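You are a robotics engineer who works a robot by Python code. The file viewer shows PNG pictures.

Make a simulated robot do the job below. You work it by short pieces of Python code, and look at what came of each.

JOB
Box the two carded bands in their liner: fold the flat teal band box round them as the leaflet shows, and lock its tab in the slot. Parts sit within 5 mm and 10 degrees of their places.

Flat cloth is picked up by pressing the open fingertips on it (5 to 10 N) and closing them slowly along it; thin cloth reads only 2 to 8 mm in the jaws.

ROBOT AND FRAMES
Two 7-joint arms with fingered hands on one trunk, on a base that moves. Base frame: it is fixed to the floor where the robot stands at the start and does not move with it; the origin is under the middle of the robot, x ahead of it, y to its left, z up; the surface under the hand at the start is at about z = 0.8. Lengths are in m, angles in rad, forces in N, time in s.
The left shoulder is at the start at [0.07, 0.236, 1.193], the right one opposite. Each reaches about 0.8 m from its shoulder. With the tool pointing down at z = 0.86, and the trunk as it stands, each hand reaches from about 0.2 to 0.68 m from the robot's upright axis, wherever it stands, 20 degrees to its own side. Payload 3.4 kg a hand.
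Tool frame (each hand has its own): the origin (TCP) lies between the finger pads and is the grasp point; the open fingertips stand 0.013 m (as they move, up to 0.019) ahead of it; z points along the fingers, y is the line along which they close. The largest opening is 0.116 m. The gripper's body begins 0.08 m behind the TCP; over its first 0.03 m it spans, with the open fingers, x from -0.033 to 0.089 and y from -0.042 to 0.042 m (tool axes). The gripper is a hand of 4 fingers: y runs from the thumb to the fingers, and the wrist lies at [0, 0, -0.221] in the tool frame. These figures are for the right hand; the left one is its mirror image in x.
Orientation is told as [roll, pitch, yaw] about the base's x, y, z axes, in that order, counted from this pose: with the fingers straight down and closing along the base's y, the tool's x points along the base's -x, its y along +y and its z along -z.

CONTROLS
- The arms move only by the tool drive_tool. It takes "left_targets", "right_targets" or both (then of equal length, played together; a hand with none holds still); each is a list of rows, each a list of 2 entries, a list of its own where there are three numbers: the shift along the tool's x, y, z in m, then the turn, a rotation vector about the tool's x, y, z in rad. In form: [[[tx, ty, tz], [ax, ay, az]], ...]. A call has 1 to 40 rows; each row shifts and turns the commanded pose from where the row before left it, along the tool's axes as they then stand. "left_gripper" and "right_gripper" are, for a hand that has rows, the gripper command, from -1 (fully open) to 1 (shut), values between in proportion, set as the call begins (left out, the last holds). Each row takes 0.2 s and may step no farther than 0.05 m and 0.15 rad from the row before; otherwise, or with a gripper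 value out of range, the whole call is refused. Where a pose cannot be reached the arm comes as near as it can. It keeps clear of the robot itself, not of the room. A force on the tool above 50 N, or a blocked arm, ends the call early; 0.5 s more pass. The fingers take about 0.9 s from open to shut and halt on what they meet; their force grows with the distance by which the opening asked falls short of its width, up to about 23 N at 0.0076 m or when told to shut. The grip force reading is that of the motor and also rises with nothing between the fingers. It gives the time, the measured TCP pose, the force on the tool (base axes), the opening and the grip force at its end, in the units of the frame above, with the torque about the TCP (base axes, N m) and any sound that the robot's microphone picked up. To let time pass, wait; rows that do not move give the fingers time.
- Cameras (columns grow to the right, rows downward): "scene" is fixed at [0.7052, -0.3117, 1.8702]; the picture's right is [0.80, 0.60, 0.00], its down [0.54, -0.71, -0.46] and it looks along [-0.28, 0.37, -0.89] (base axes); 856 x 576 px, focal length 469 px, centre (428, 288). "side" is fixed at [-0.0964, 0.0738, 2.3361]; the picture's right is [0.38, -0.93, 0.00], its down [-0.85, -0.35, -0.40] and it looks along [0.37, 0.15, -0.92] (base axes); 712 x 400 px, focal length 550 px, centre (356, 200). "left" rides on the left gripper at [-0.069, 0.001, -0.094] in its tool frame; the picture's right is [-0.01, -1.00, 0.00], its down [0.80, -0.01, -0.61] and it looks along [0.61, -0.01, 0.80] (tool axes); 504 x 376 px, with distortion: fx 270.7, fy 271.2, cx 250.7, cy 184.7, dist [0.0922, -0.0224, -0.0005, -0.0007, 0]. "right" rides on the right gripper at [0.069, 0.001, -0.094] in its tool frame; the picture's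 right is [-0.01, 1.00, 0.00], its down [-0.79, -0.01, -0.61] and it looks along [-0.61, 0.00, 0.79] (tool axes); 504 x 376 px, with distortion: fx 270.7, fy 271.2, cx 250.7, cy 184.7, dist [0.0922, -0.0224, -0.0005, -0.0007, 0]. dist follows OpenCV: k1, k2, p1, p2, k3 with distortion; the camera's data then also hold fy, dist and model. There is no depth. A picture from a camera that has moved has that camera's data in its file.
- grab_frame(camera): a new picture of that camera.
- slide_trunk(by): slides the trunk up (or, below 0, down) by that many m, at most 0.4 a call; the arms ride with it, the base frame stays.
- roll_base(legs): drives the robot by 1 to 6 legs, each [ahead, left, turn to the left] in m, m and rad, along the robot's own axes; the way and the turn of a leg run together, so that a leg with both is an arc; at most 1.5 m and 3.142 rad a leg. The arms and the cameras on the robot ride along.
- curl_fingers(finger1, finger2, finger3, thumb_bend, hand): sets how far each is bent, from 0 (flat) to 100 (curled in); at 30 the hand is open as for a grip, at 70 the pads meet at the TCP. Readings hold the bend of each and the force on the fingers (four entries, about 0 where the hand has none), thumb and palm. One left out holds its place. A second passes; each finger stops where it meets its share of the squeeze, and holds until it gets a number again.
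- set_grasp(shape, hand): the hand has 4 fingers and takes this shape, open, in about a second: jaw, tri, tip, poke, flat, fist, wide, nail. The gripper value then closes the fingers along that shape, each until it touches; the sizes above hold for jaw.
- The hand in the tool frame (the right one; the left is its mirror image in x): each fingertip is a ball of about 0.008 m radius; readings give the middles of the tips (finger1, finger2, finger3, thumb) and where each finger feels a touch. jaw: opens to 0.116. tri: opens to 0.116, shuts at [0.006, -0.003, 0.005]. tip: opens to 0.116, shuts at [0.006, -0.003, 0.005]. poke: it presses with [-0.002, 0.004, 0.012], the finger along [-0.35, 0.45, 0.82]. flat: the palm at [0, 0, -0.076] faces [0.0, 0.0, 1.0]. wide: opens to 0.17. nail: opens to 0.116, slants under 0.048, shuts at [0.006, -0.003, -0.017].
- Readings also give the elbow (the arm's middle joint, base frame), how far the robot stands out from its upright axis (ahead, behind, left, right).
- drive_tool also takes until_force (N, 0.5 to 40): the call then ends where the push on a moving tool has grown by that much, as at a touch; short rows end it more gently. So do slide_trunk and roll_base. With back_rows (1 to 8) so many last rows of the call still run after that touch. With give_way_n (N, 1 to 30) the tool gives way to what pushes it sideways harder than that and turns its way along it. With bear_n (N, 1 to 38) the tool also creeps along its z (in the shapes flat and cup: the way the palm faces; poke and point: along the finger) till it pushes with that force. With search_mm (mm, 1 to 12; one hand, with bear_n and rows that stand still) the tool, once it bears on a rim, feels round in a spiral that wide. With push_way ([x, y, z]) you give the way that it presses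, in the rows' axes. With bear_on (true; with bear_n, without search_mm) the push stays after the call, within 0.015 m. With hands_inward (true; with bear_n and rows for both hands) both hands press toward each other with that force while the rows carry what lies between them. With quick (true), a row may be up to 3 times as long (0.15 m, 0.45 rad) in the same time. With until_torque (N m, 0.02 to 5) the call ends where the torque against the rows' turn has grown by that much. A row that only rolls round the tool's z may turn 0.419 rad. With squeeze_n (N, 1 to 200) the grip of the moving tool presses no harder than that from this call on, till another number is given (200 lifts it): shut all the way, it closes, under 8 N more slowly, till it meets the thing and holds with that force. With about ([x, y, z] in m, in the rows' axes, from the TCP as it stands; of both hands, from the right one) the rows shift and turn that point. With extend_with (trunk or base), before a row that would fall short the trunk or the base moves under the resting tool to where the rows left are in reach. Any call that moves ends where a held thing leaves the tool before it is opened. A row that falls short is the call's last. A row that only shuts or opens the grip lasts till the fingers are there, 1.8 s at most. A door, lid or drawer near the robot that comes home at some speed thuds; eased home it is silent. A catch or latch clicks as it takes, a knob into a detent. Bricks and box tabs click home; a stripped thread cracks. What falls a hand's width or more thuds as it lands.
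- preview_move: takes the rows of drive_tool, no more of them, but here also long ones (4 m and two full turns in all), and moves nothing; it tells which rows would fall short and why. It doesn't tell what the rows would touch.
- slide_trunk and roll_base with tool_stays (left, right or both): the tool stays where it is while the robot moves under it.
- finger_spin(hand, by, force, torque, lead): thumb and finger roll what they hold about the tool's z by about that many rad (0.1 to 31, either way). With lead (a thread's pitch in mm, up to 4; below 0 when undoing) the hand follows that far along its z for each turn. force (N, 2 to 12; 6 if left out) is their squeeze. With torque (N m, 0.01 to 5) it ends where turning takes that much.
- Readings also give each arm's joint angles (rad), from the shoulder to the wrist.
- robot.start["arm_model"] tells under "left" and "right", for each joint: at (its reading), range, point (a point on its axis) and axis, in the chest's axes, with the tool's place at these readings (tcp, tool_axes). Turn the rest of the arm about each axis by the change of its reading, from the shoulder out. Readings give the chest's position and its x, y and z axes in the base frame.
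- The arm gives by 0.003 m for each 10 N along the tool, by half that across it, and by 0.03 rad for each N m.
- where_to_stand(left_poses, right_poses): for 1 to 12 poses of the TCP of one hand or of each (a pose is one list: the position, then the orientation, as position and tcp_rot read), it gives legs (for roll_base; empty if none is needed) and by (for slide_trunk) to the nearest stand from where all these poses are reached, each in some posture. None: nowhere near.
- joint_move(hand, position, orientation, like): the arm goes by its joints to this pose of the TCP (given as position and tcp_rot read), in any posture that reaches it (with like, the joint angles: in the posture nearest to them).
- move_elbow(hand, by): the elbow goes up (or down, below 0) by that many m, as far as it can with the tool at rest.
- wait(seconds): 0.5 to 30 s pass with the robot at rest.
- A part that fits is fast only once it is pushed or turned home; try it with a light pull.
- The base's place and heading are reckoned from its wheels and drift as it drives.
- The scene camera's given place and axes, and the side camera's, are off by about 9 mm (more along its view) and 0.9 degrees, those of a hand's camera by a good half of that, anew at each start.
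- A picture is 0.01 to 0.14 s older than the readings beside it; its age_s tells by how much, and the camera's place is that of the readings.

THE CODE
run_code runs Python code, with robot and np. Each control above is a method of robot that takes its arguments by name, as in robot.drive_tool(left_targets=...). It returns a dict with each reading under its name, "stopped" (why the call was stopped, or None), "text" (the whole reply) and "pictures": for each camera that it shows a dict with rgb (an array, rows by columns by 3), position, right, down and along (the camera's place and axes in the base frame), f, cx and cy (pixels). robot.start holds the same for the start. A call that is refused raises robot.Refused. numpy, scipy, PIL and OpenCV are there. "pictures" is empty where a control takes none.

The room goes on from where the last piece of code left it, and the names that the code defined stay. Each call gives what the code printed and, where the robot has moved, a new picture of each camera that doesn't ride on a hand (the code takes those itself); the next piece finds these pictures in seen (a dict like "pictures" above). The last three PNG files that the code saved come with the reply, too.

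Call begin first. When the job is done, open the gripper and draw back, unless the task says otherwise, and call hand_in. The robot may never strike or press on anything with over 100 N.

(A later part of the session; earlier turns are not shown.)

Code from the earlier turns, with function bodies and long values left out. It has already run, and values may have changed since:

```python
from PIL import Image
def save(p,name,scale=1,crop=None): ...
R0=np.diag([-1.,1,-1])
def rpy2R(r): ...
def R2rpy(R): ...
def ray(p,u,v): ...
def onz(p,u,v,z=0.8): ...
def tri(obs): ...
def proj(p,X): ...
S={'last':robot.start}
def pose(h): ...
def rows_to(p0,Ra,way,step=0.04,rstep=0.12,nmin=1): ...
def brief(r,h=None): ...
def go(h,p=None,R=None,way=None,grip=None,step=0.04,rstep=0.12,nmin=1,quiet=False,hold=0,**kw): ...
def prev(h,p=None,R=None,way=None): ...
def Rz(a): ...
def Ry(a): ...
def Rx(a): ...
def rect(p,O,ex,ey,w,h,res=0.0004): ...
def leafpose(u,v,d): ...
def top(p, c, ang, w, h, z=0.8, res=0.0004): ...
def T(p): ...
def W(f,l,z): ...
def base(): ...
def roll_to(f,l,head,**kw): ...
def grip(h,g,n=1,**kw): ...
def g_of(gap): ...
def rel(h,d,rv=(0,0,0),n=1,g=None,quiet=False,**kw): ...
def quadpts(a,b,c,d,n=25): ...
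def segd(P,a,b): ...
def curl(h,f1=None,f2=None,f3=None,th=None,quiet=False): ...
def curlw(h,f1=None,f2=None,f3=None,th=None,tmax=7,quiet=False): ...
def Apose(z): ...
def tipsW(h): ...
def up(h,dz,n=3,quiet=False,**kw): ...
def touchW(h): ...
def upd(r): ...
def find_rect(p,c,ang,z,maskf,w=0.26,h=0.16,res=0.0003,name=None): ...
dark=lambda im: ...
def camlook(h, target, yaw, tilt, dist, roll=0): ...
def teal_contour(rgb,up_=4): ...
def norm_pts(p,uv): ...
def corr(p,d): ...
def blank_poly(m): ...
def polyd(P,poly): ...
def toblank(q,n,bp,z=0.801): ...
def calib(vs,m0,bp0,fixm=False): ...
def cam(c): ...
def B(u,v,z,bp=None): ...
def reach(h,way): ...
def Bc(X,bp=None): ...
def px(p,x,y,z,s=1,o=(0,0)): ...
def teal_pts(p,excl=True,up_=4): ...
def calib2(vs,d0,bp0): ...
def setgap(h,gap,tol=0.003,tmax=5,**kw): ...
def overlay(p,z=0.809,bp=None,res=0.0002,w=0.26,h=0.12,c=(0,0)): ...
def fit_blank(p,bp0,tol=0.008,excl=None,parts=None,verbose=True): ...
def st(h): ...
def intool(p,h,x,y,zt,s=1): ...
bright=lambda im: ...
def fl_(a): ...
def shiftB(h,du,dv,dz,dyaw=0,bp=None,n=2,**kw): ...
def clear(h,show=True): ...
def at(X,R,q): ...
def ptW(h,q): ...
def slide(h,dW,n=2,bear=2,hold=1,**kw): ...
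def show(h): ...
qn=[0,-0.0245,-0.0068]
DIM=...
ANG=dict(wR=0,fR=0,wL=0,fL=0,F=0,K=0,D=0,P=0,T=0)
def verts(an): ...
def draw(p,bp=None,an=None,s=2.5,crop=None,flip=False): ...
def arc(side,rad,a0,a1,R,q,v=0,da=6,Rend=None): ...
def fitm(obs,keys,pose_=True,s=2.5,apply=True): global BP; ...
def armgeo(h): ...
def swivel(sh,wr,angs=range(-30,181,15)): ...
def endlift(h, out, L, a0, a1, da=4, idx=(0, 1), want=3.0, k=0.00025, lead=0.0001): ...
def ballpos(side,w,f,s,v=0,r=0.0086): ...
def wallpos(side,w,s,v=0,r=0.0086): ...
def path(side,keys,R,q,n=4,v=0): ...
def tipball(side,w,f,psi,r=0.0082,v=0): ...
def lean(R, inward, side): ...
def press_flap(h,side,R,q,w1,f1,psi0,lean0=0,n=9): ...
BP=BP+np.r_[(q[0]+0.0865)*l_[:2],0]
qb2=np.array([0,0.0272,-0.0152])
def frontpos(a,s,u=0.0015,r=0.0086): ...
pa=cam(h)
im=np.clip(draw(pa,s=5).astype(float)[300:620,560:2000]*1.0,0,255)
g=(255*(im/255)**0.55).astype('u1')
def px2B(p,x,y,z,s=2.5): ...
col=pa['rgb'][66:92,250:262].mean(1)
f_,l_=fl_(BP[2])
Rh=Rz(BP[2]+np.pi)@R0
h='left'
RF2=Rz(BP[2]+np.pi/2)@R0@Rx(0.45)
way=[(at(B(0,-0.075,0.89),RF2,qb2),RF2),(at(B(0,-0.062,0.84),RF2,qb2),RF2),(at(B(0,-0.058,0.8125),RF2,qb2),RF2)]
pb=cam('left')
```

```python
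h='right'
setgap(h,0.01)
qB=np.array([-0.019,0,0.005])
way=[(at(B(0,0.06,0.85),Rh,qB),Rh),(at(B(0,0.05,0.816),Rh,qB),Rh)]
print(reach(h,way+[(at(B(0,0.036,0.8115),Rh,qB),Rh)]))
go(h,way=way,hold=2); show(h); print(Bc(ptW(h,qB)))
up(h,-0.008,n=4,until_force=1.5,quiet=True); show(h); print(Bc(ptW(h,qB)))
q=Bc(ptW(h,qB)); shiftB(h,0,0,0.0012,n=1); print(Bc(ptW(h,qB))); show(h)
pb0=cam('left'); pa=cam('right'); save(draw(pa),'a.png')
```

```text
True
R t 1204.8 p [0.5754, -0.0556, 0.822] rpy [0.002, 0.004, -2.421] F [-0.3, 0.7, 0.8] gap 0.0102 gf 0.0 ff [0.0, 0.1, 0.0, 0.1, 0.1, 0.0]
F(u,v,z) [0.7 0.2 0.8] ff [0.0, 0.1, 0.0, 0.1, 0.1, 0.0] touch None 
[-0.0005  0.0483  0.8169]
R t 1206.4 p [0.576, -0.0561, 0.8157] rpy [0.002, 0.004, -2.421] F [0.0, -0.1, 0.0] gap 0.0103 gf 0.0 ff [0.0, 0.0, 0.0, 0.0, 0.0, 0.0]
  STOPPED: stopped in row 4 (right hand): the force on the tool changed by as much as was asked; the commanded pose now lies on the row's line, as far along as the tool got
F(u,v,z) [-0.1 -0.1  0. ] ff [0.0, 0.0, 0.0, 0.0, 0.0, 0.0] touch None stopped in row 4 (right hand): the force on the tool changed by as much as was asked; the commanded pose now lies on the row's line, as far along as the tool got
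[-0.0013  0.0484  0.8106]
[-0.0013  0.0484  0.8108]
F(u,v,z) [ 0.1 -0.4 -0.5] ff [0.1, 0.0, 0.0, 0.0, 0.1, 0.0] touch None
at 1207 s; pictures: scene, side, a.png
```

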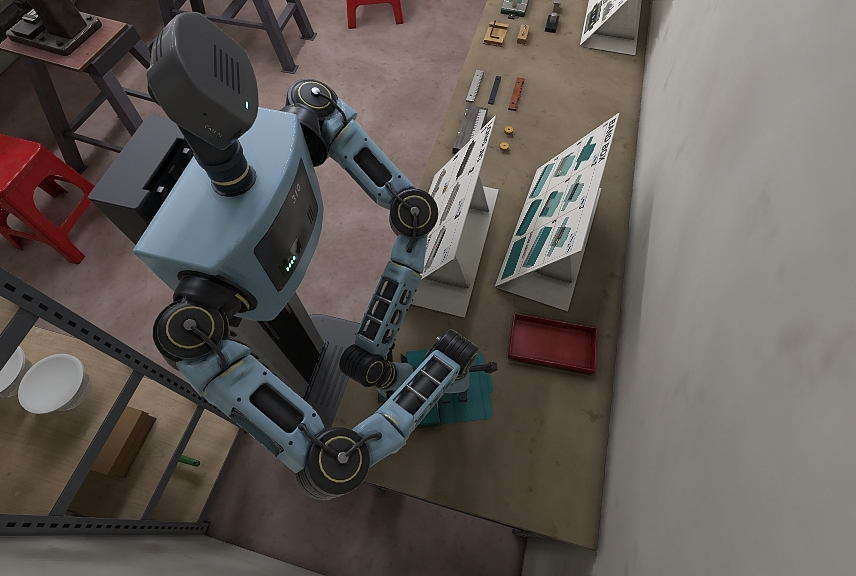

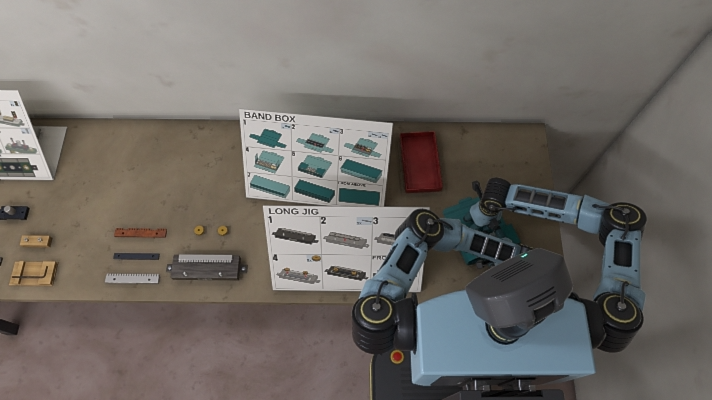

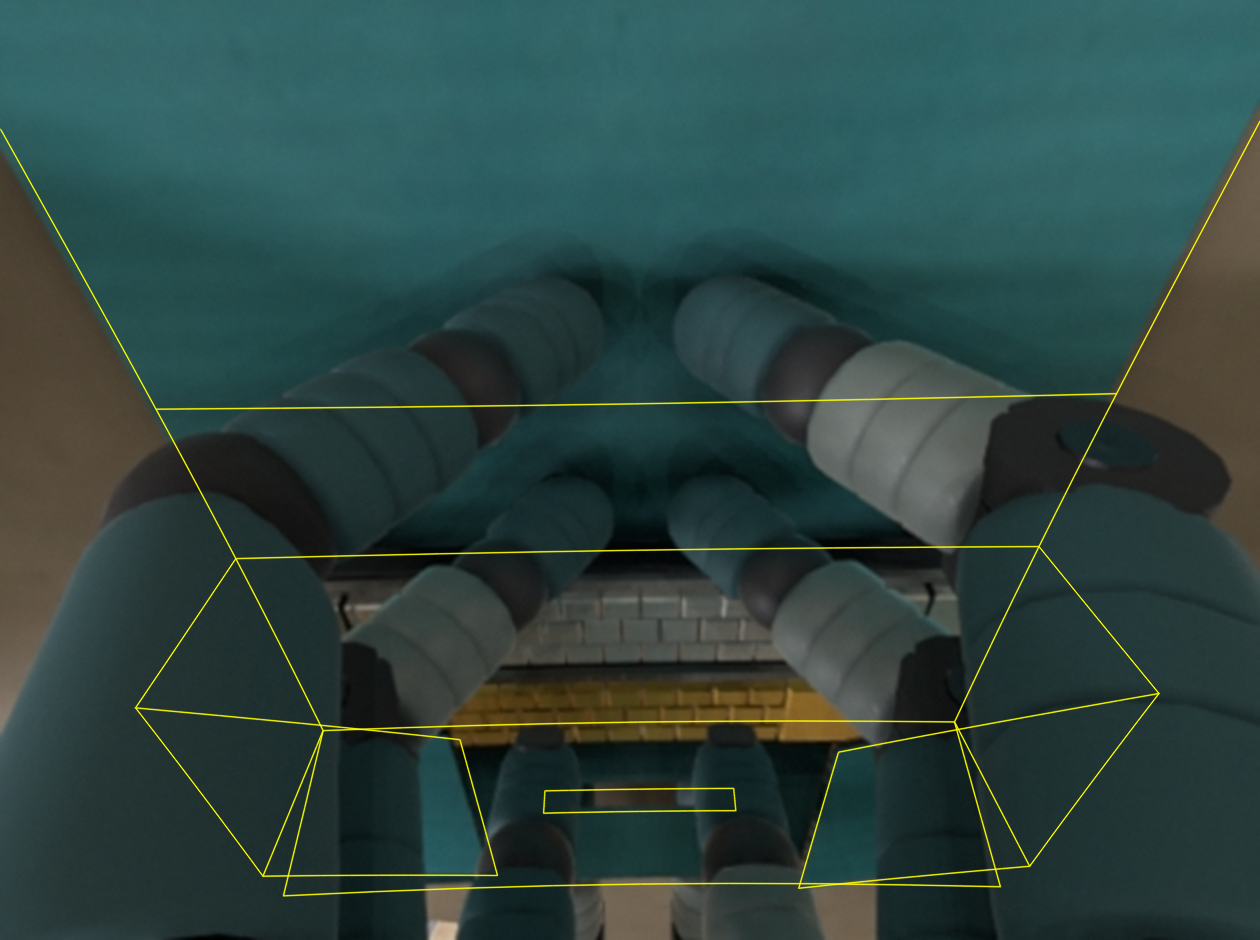

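```python
h='right'
ims=[np.array(Image.fromarray(pb0['rgb'][0:330,170:320]).resize((375,825),Image.LANCZOS))]
for d in (0.0055,0.002,0.002):
    r=shiftB(h,0,-d,0,n=3); show(h); print(Bc(ptW(h,qB)), r['left_finger forces'])
    p_=cam('left'); ims.append(np.array(Image.fromarray(p_['rgb'][0:330,170:320]).resize((375,825),Image.LANCZOS)))
g=(255*(np.hstack(ims)/255)**0.7).astype('u1'); save(g,'a.png')
```

```text
F(u,v,z) [-0.4  0.4  0.4] ff [0.0, 0.1, 0.0, 0.1, 0.1, 0.1] touch None 
[-0.0004  0.0458  0.8117] [0.0, 0.0, 0.0, 0.0, 0.0, 0.1]
F(u,v,z) [ 0.7 -0.7  0.6] ff [0.0, 0.1, 0.0, 0.0, 0.0, 0.0] touch None 
[-0.0007  0.0432  0.8105] [0.1, 0.0, 0.1, 0.0, 0.1, 0.1]
F(u,v,z) [0.5 0.8 0. ] ff [0.0, 0.4, 0.3, 0.0, 0.0, 0.0] touch [None, [-0.0134, 0.0361, 0.8089], None, None] 
[-0.0002  0.0422  0.8111] [0.1, 0.1, 0.0, 0.0, 0.0, 0.1]
at 1210 s; pictures: scene, side, a.png
```

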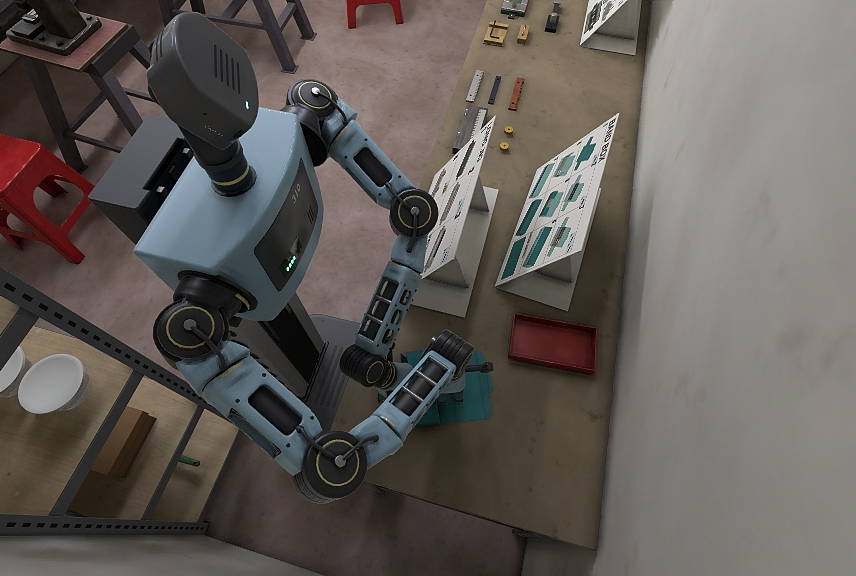

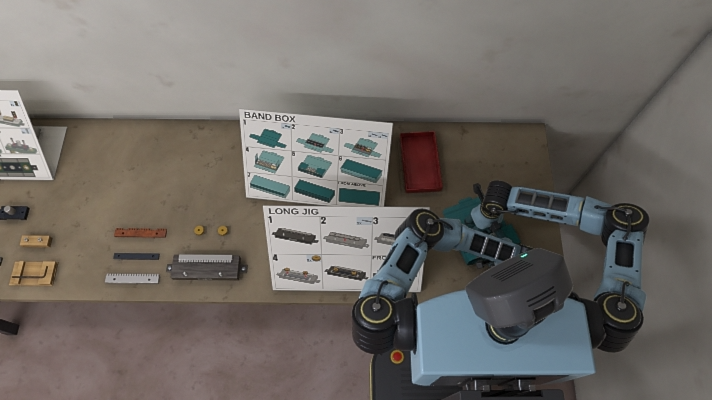

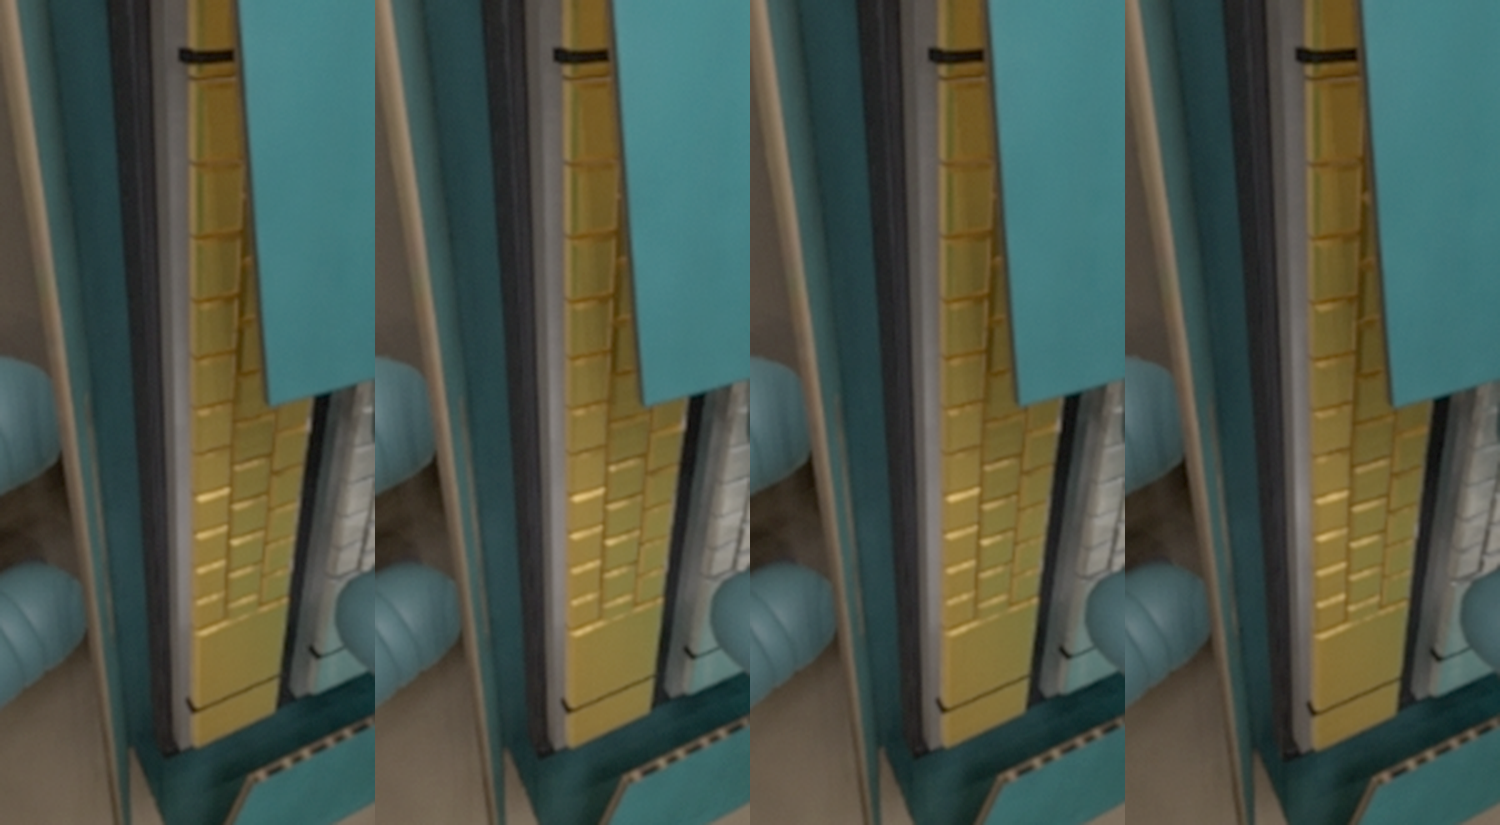

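```python
h='right'
ims=ims[:1]
for d in (0.002,0.0016):
    r=shiftB(h,0,-d,0,n=3); show(h); print(Bc(ptW(h,qB)), r['left_finger forces'])
    p_=cam('left'); ims.append(np.array(Image.fromarray(p_['rgb'][0:330,170:320]).resize((375,825),Image.LANCZOS)))
g=(255*(np.hstack(ims)/255)**0.7).astype('u1'); save(g,'a.png')
shiftB(h,0,0.012,0.002,n=2); shiftB(h,0,0.02,0.04,n=2); 
setgap(h,0.08)
pa=cam('right'); save((255*(draw(pa)/255)**0.7).astype('u1'),'b.png')
```

```text
F(u,v,z) [-0.7  0.5  0.9] ff [0.1, 0.4, 0.4, 0.0, 0.0, 0.0] touch [None, [-0.0148, 0.0317, 0.8095], [0.0121, 0.0327, 0.8094], None] 
[-0.0013  0.0381  0.813 ] [0.0, 0.1, 0.0, 0.1, 0.0, 0.0]
F(u,v,z) [0.3 0.6 0.1] ff [0.0, 0.4, 0.3, 0.1, 0.0, 0.0] touch [None, [-0.0145, 0.0322, 0.8087], [0.0119, 0.0338, 0.8089], None] 
[-0.0015  0.0387  0.8116] [0.1, 0.0, 0.0, 0.0, 0.1, 0.1]
at 1215 s; pictures: scene, side, a.png, b.png
```

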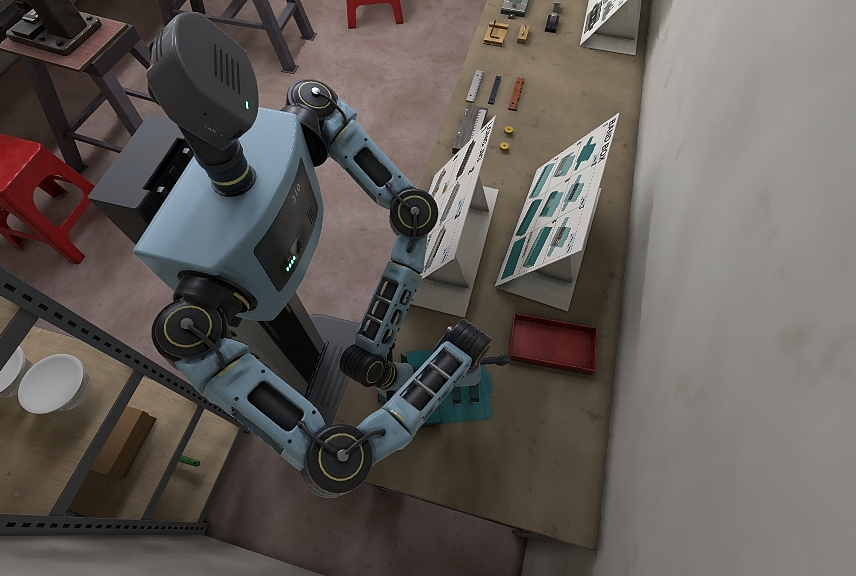

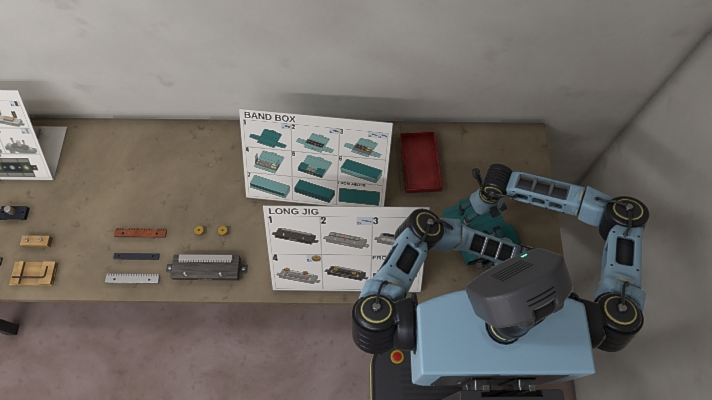

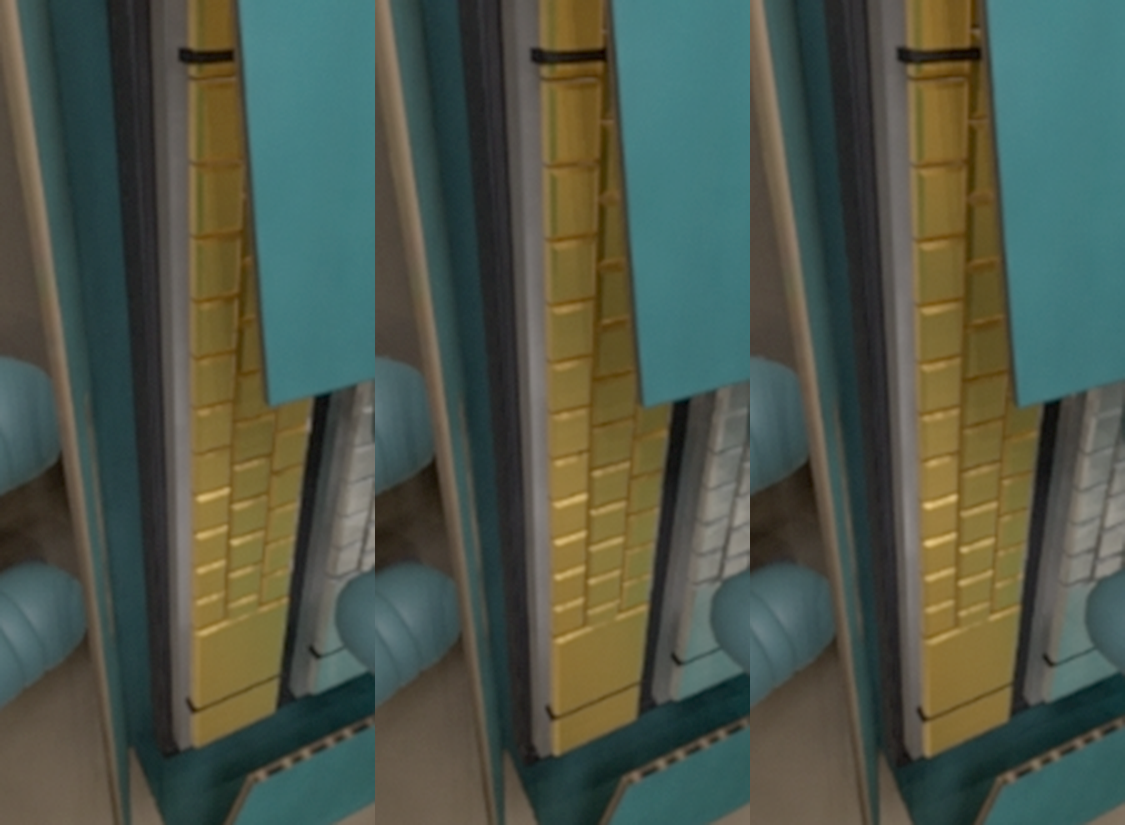

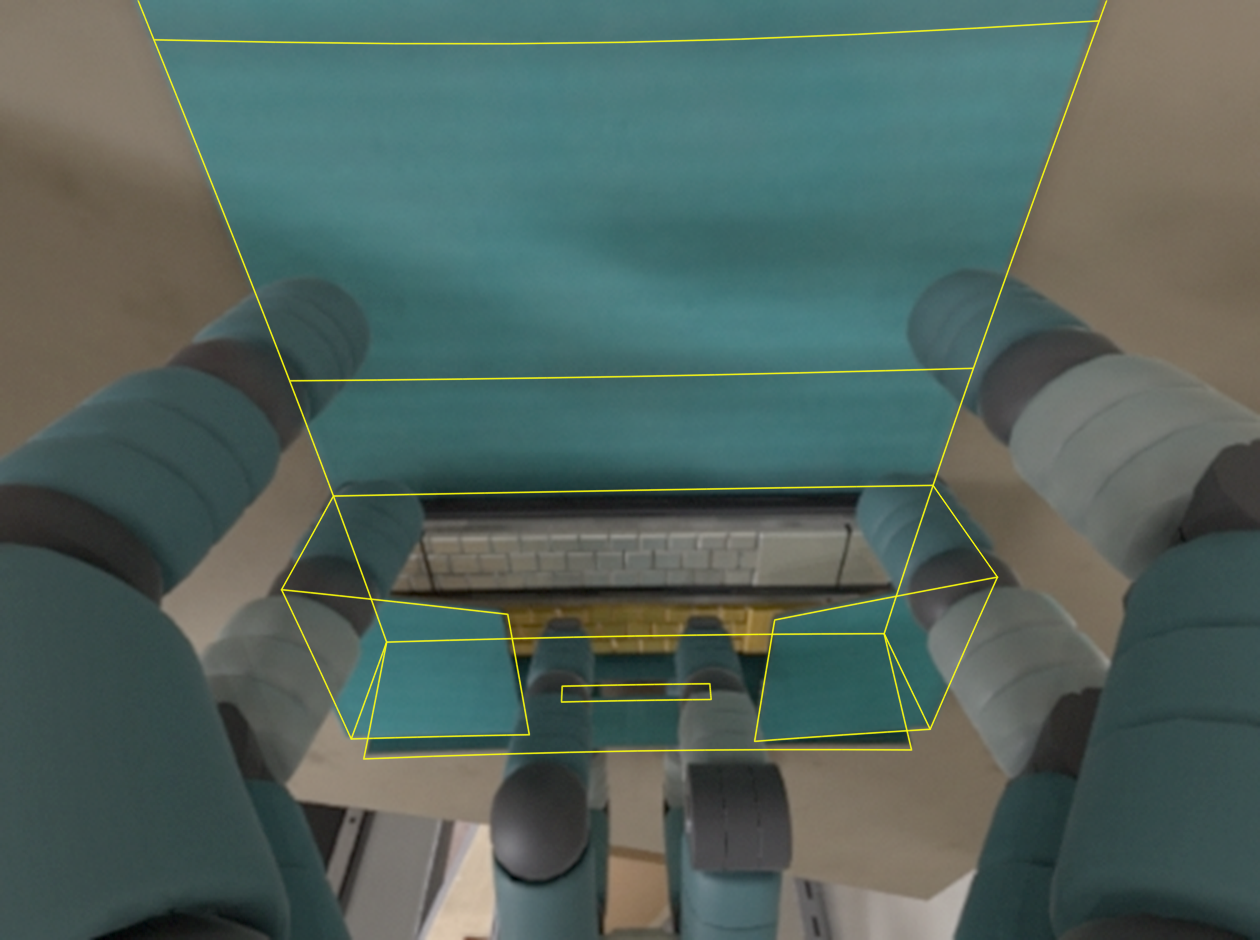

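```python
BP=BP+np.r_[0.0013*f_[:2],0]
h='right'
up(h,0.03,n=2,quiet=True)
vT=DIM['b']+DIM['hb']+DIM['lid']+DIM['lip']+DIM['tab']; print(vT)
for ln in (0.2,0.3,0.4):
    RT=Rz(BP[2]+np.pi/2)@R0@Rx(-ln)
    way=[(B(-0.019,0.11,0.885),Rz(BP[2]+0.75*np.pi)@R0),(at(B(-0.019,vT+0.008,0.86),RT,qn),RT),(at(B(-0.019,vT+0.008,0.80),RT,qn),RT)]
    sh,el,wr=armgeo(h)
    print(ln,RT[:,2]@f_,np.linalg.norm(way[-1][0]-0.221*RT[:,2]-sh),reach(h,way))
print(S['last']['left_joint angles'])
```

```text
0.16240000000000002
0.2 -0.19866933079506122 0.5664599295140131 True
right hand would fall short: row 7 (row 7: the arm is stretched; short by 0.01 m and 0.0 rad; the last pose is in reach with the trunk moved by -0.05 m; with extend_with the robot looks for a place from which the rows are in reach)
right fingertips at the last pose, as now bent (base frame): [[0.623, -0.063, 0.809], [0.599, -0.034, 0.809], [0.666, 0.026, 0.781], [0.692, -0.002, 0.781]]
0.3 -0.2955202066613395 0.5872870595065148 False
right hand would fall short: row 6, 7 (row 6: the arm is stretched; short by 0.003 m and 0.035 rad; the last pose is in reach with the trunk moved by -0.1 m; with extend_with the robot looks for a place from which the rows are in reach)
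right fingertips at the last pose, as now bent (base frame): [[0.625, -0.062, 0.817], [0.6, -0.033, 0.816], [0.665, 0.025, 0.779], [0.69, -0.003, 0.779]]
0.4 -0.3894183423086504 0.6085872108470081 False
[1.189, -0.318, -2.016, 1.312, -2.255, 1.44, 2.213]
at 1216 s; pictures: scene, side
```

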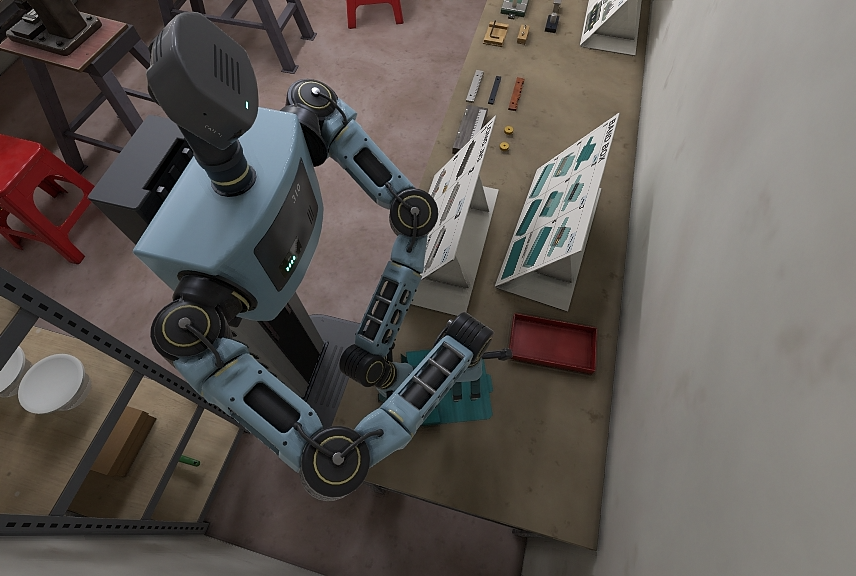

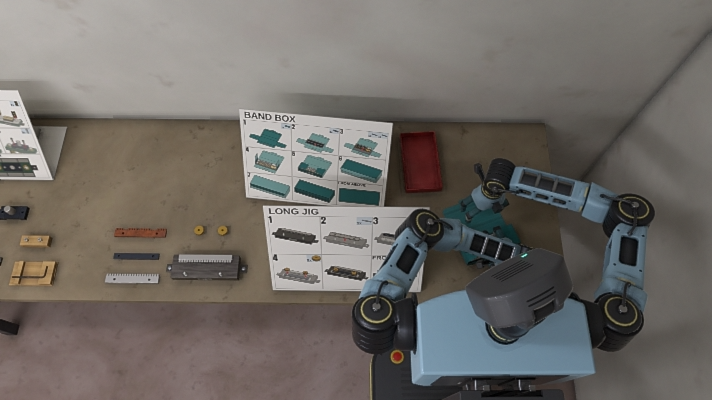

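```python
h='right'
RT=Rz(BP[2]+np.pi/2)@R0@Rx(-0.21)
go(h,B(0.0,0.11,0.885),Rz(BP[2]+0.75*np.pi)@R0,quiet=True)
r=upd(robot.set_grasp(shape='nail',hand=h)); setgap(h,0.04)
way=[(at(B(0.014,vT+0.007,0.85),RT,qn),RT),(at(B(0.014,vT+0.007,0.812),RT,qn),RT)]
print(reach(h,way+[(at(B(0.014,vT+0.007,0.798),RT,qn),RT)]))
go(h,way=way,hold=2); clear(h); print(Bc(ptW(h,qn)),S['last']['right_joint angles'])
pa=cam('right'); save(draw(pa),'a.png')
```

```text
True
R t 1222.5 p [0.623, 0.0094, 0.8121] rpy [0.211, 0.0, 2.297] F [-0.6, 0.5, 0.2] gap 0.0402 gf 0.1 ff [0.0, 0.1, 0.0, 0.0, 0.0, 0.1]
right clear {'jig': (0.142, 'f1'), 'bb': (0.167, 'wrist'), 'wallR': (0.302, 'upper'), 'wallB': (0.185, 'wrist')} elbow [ 0.394 -0.385  1.131] tcp [ 0.582 -0.223  0.812]
[0.0165 0.1701 0.8136] [1.173, 0.017, -1.588, 0.728, -1.747, 1.452, 0.393]
at 1222 s; pictures: scene, side, a.png
```

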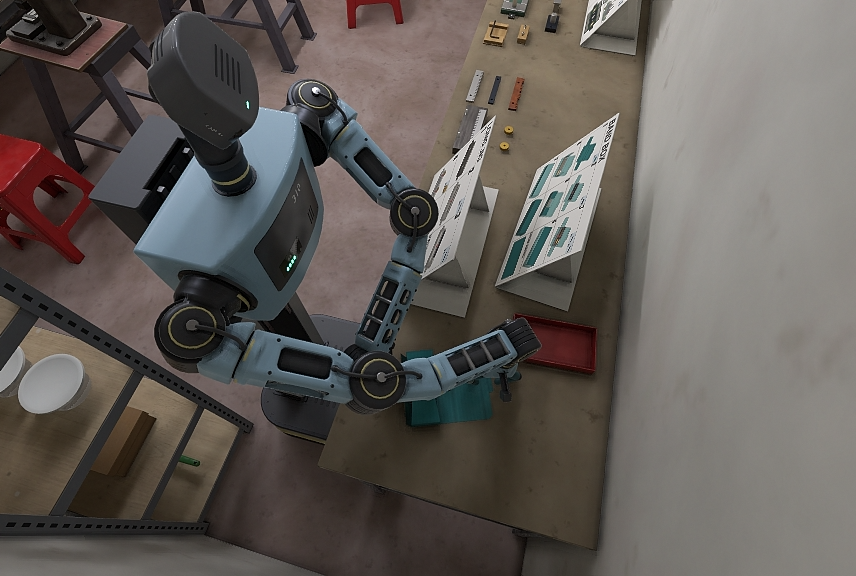

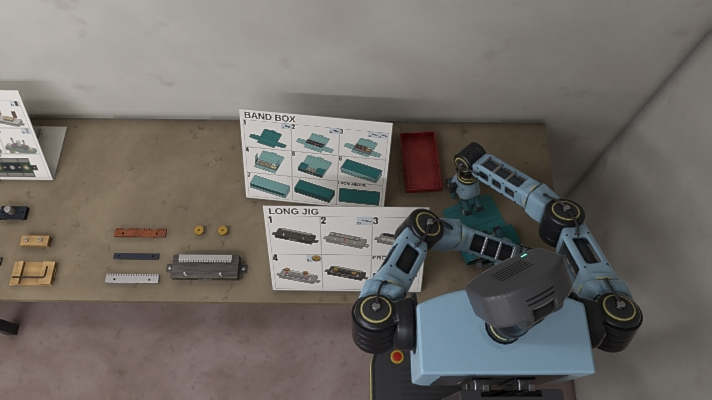

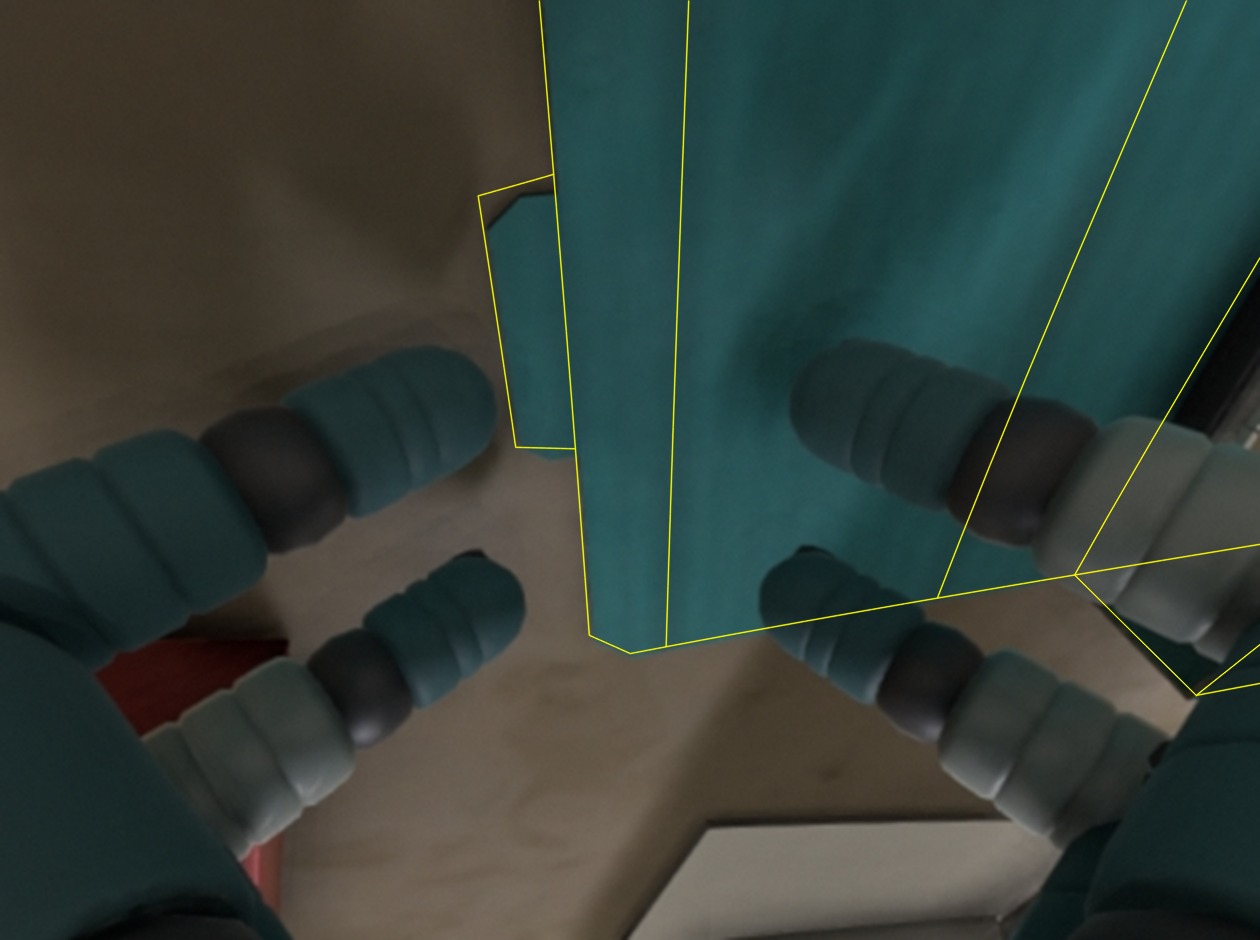

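```python
h='right'
BP=BP+np.r_[0.002*l_[:2],0]
up(h,-0.017,n=6,until_force=2,quiet=True)
r=slide(h,[0,0,0],n=1,bear=2); show(h); print(Bc(ptW(h,qn)))
r=slide(h,-0.005*f_,n=3,bear=2); show(h); print(Bc(ptW(h,qn)))
for i in range(9):
    r=slide(h,-0.0015*f_,n=1,bear=2,hold=2); show(h); print(Bc(ptW(h,qn)),r['left_finger forces'][:2])
    if sum(r['left_finger forces'][:2])>5.0 or np.array(r['right_contact_force'])@f_>7.5: break
pa=cam('right'); save(draw(pa),'a.png')
```

```text
R t 1224.2 p [0.6237, 0.0079, 0.7986] rpy [0.204, 0.004, 2.299] F [-0.5, -0.5, 0.8] gap 0.0403 gf 0.1 ff [0.0, 0.0, 0.0, 0.0, 0.6, 0.0]
  STOPPED: stopped in row 6 (right hand): the force on the tool changed by as much as was asked; the commanded pose now lies on the row's line, as far along as the tool got
F(u,v,z) [ 0.2 -0.6  1.6] ff [0.0, 0.0, 0.3, 0.0, 1.4, 0.0] touch [None, None, None, [-0.0095, 0.1714, 0.7993]] 
[0.013  0.1698 0.8003]
F(u,v,z) [-0.5  0.6  2. ] ff [0.1, 0.0, 0.6, 0.1, 1.9, 0.1] touch [None, None, [0.0357, 0.1657, 0.7998], [0.0012, 0.1674, 0.7993]] 
[0.0151 0.1659 0.8006]
F(u,v,z) [ 0.3 -0.   1.1] ff [0.0, 0.0, 0.1, 0.1, 1.7, 0.1] touch [None, None, None, [-0.0097, 0.1667, 0.8003]] 
[0.0134 0.1645 0.8015] [0.0, 0.0]
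F(u,v,z) [0.9 0.9 2. ] ff [0.1, 0.0, 0.1, 0.0, 1.9, 0.0] touch [None, None, None, [-0.0091, 0.1624, 0.8006]] 
[0.0136 0.1615 0.8011] [0.0, 0.1]
F(u,v,z) [0.4 0.8 0.5] ff [0.0, 0.1, 0.1, 0.0, 1.7, 0.0] touch [None, None, None, [-0.0045, 0.1616, 0.8004]] 
[0.0143 0.1609 0.8007] [0.3, 0.0]
F(u,v,z) [0.3 1.  1.9] ff [0.0, 0.0, 0.0, 0.0, 3.6, 0.1] touch [None, None, None, [-0.0066, 0.1622, 0.8011]] 
[0.0129 0.1595 0.8015] [0.3, 0.4]
F(u,v,z) [0.1 2.8 3. ] ff [0.1, 0.1, 0.4, 0.1, 4.3, 0.0] touch [None, None, [0.0349, 0.1593, 0.7998], [-0.0051, 0.1593, 0.8008]] 
[0.0138 0.1581 0.8007] [0.6, 0.5]
F(u,v,z) [0.1 3.4 2.2] ff [0.0, 0.0, 0.0, 0.0, 4.6, 0.0] touch [None, None, None, [-0.0055, 0.1596, 0.7999]] 
[0.0143 0.1583 0.8004] [0.7, 0.8]
F(u,v,z) [-0.1  3.5  3.2] ff [0.0, 0.0, 0.0, 0.0, 7.1, 0.0] touch [None, None, None, [-0.0046, 0.1564, 0.8008]] 
[0.0148 0.1549 0.8005] [1.7, 0.6]
F(u,v,z) [0.1 4.7 1.8] ff [0.0, 0.0, 0.0, 0.0, 7.3, 0.0] touch [None, None, None, [-0.0021, 0.154, 0.7994]] 
[0.0142 0.1529 0.8006] [2.0, 1.4]
F(u,v,z) [0.5 5.4 1.6] ff [0.1, 0.0, 0.0, 0.0, 7.2, 0.0] touch [None, None, None, [-0.0019, 0.1547, 0.8004]] 
[0.0141 0.1527 0.8014] [2.9, 2.0]
at 1234 s; pictures: scene, side, a.png
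```

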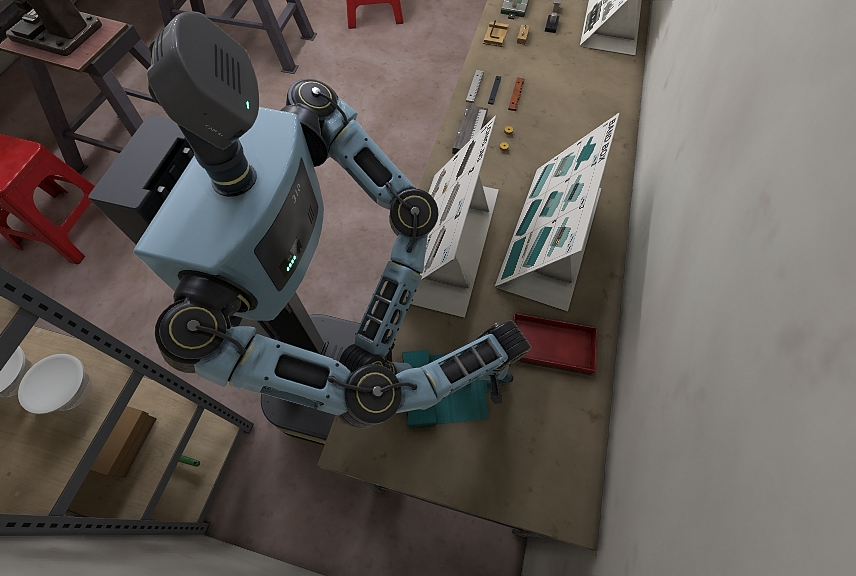

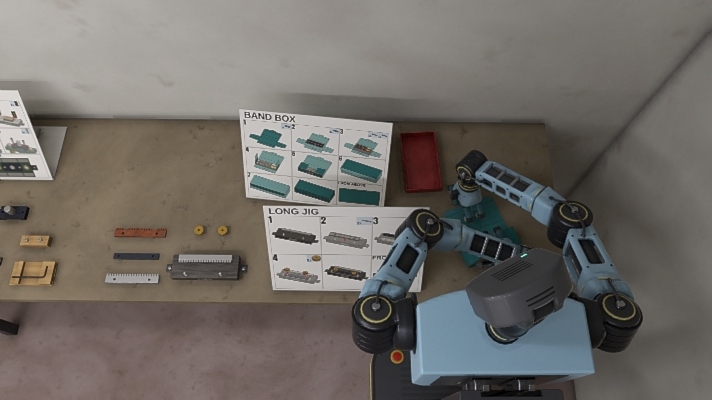

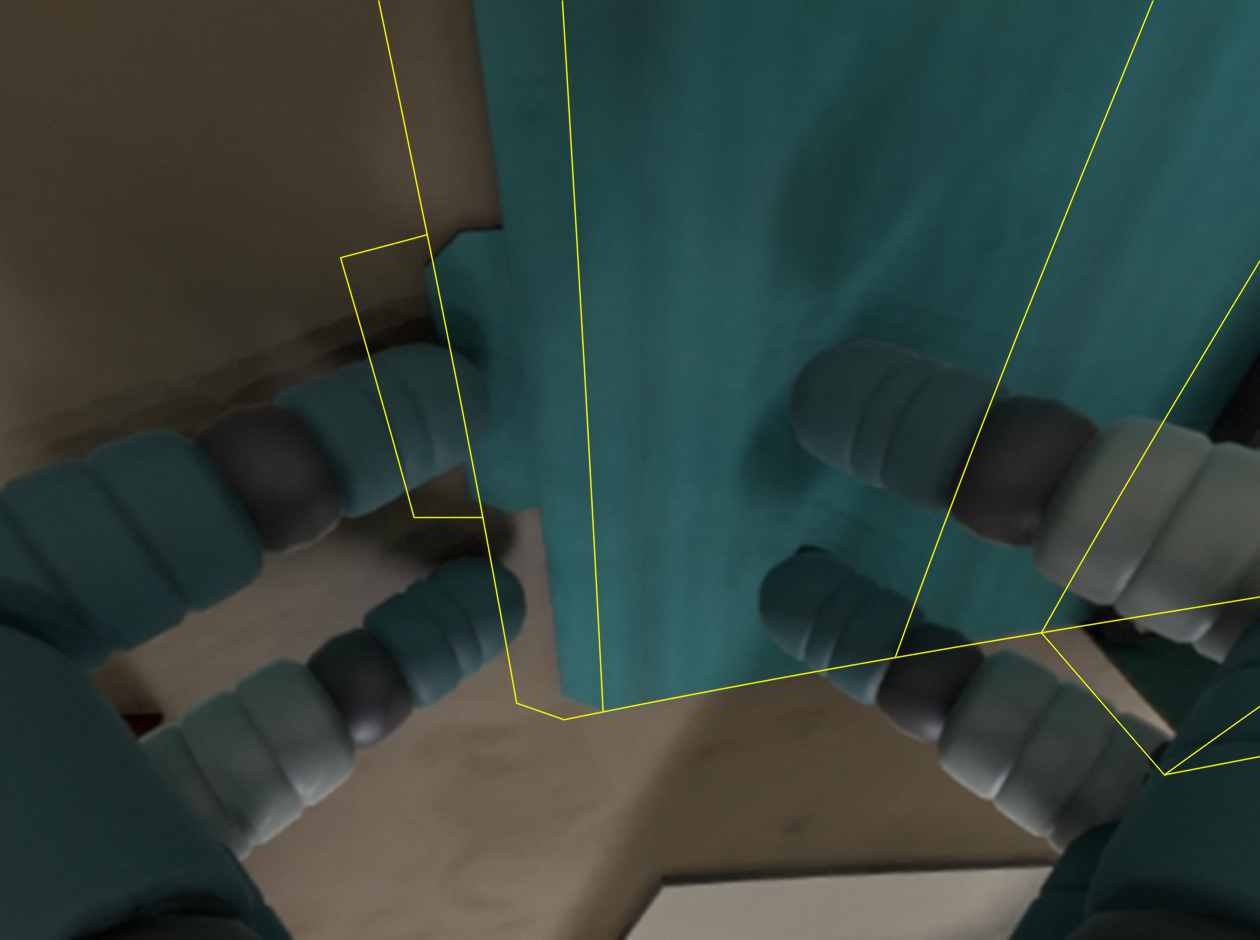

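```python
h='right'
def zoom(p,crop=(150,70,250,230),s=4): 
    im=Image.fromarray(p['rgb']).crop(crop); im=np.array(im.resize((im.width*s,im.height*s),Image.LANCZOS)); return (255*(im/255)**0.65).astype('u1')
ims=[]
for dv,dz in ((-0.0004,0.002),(-0.0004,0.0018),(-0.0006,0.0017),(-0.0008,0.0015)):
    r=shiftB(h,0,dv,dz,n=2); show(h); print(Bc(ptW(h,qn)),r['left_finger forces'][:2]); ims.append(zoom(cam(h)))
    if r['right_finger forces'][4]<0.5: break
save(np.hstack(ims),'a.png')
```

```text
F(u,v,z) [-0.4  5.8  0.4] ff [0.0, 0.1, 0.1, 0.0, 6.5, 0.1] touch [None, None, None, [-0.008, 0.1545, 0.8032]] 
[0.0134 0.1526 0.8034] [3.8, 2.6]
F(u,v,z) [-1.5  7.7  0.1] ff [0.1, 0.0, 0.0, 0.0, 7.6, 0.0] touch [None, None, None, [-0.0092, 0.154, 0.8046]] 
[0.0135 0.1522 0.805 ] [4.6, 2.7]
F(u,v,z) [0.  8.4 0.1] ff [0.1, 0.0, 0.1, 0.0, 11.4, 0.1] touch [None, None, None, [-0.0007, 0.1519, 0.806]] 
[0.0144 0.1514 0.8058] [4.7, 3.0]
F(u,v,z) [0.5 7.3 1. ] ff [0.0, 0.0, 0.0, 0.1, 9.6, 0.0] touch [None, None, None, [-0.0009, 0.153, 0.8111]] 
[0.0134 0.1527 0.8095] [4.6, 3.0]
at 1238 s; pictures: scene, side, a.png
```

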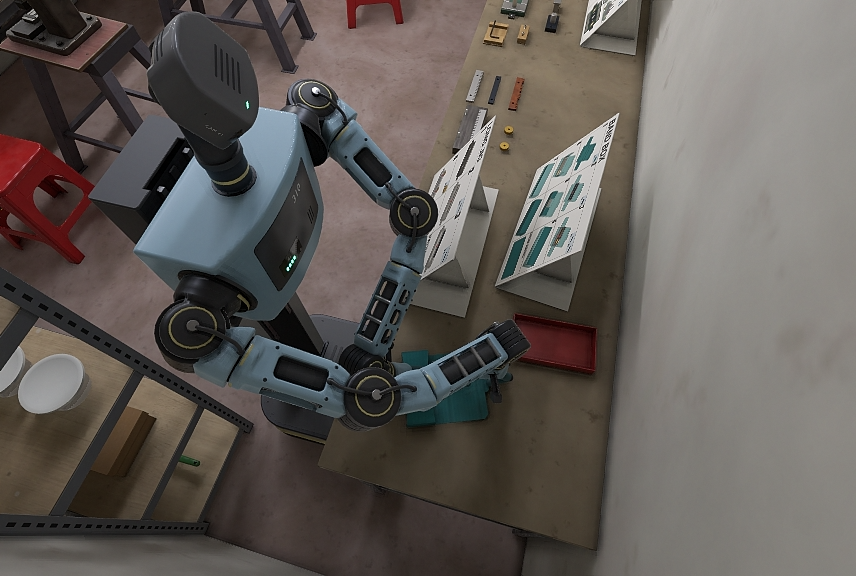

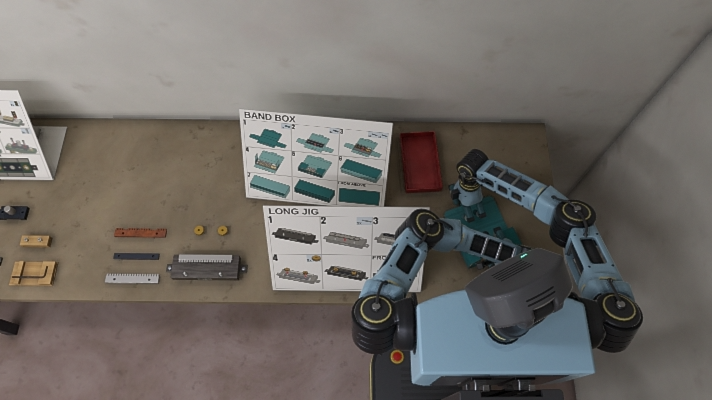

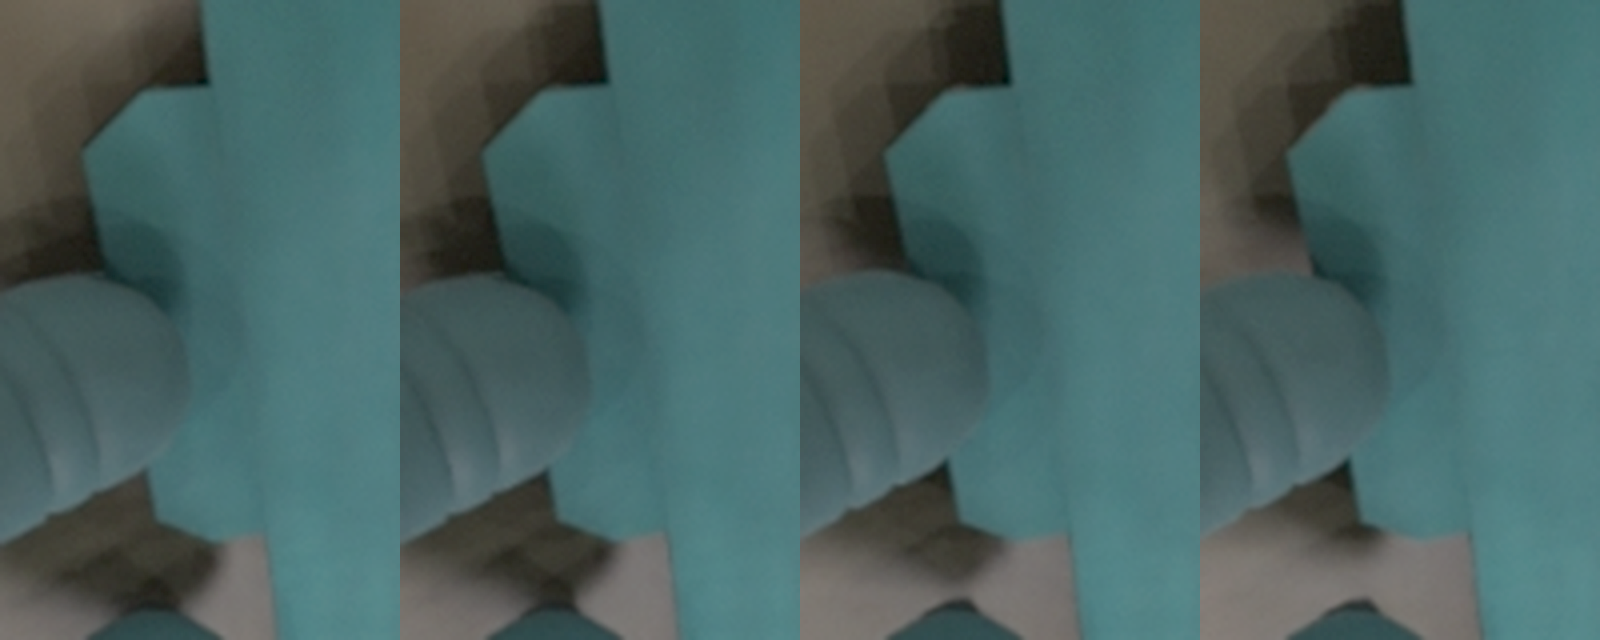

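```python
h='right'
r=upd(robot.wait(seconds=0.5)); show(h); print(r['left_finger forces'], Bc(ptW(h,qn)))
bp1=BP+np.r_[-0.0095*f_[:2],0]
pa=cam('right'); save((255*(draw(pa,bp1,{**ANG,'F':90})/255)**0.7).astype('u1'),'a.png')
pb=cam('left'); save((255*(draw(pb,bp1,{**ANG,'F':90})/255)**0.7).astype('u1'),'b.png')
```

```text
F(u,v,z) [0.6 8.1 0.6] ff [0.1, 0.1, 0.0, 0.0, 9.7, 0.1] touch [None, None, None, [-0.0085, 0.1541, 0.8088]] 
[4.5, 3.3, 0.0, 0.1, 0.1, 0.0] [0.0132 0.1524 0.8095]
at 1238 s; pictures: scene, side, a.png, b.png
```

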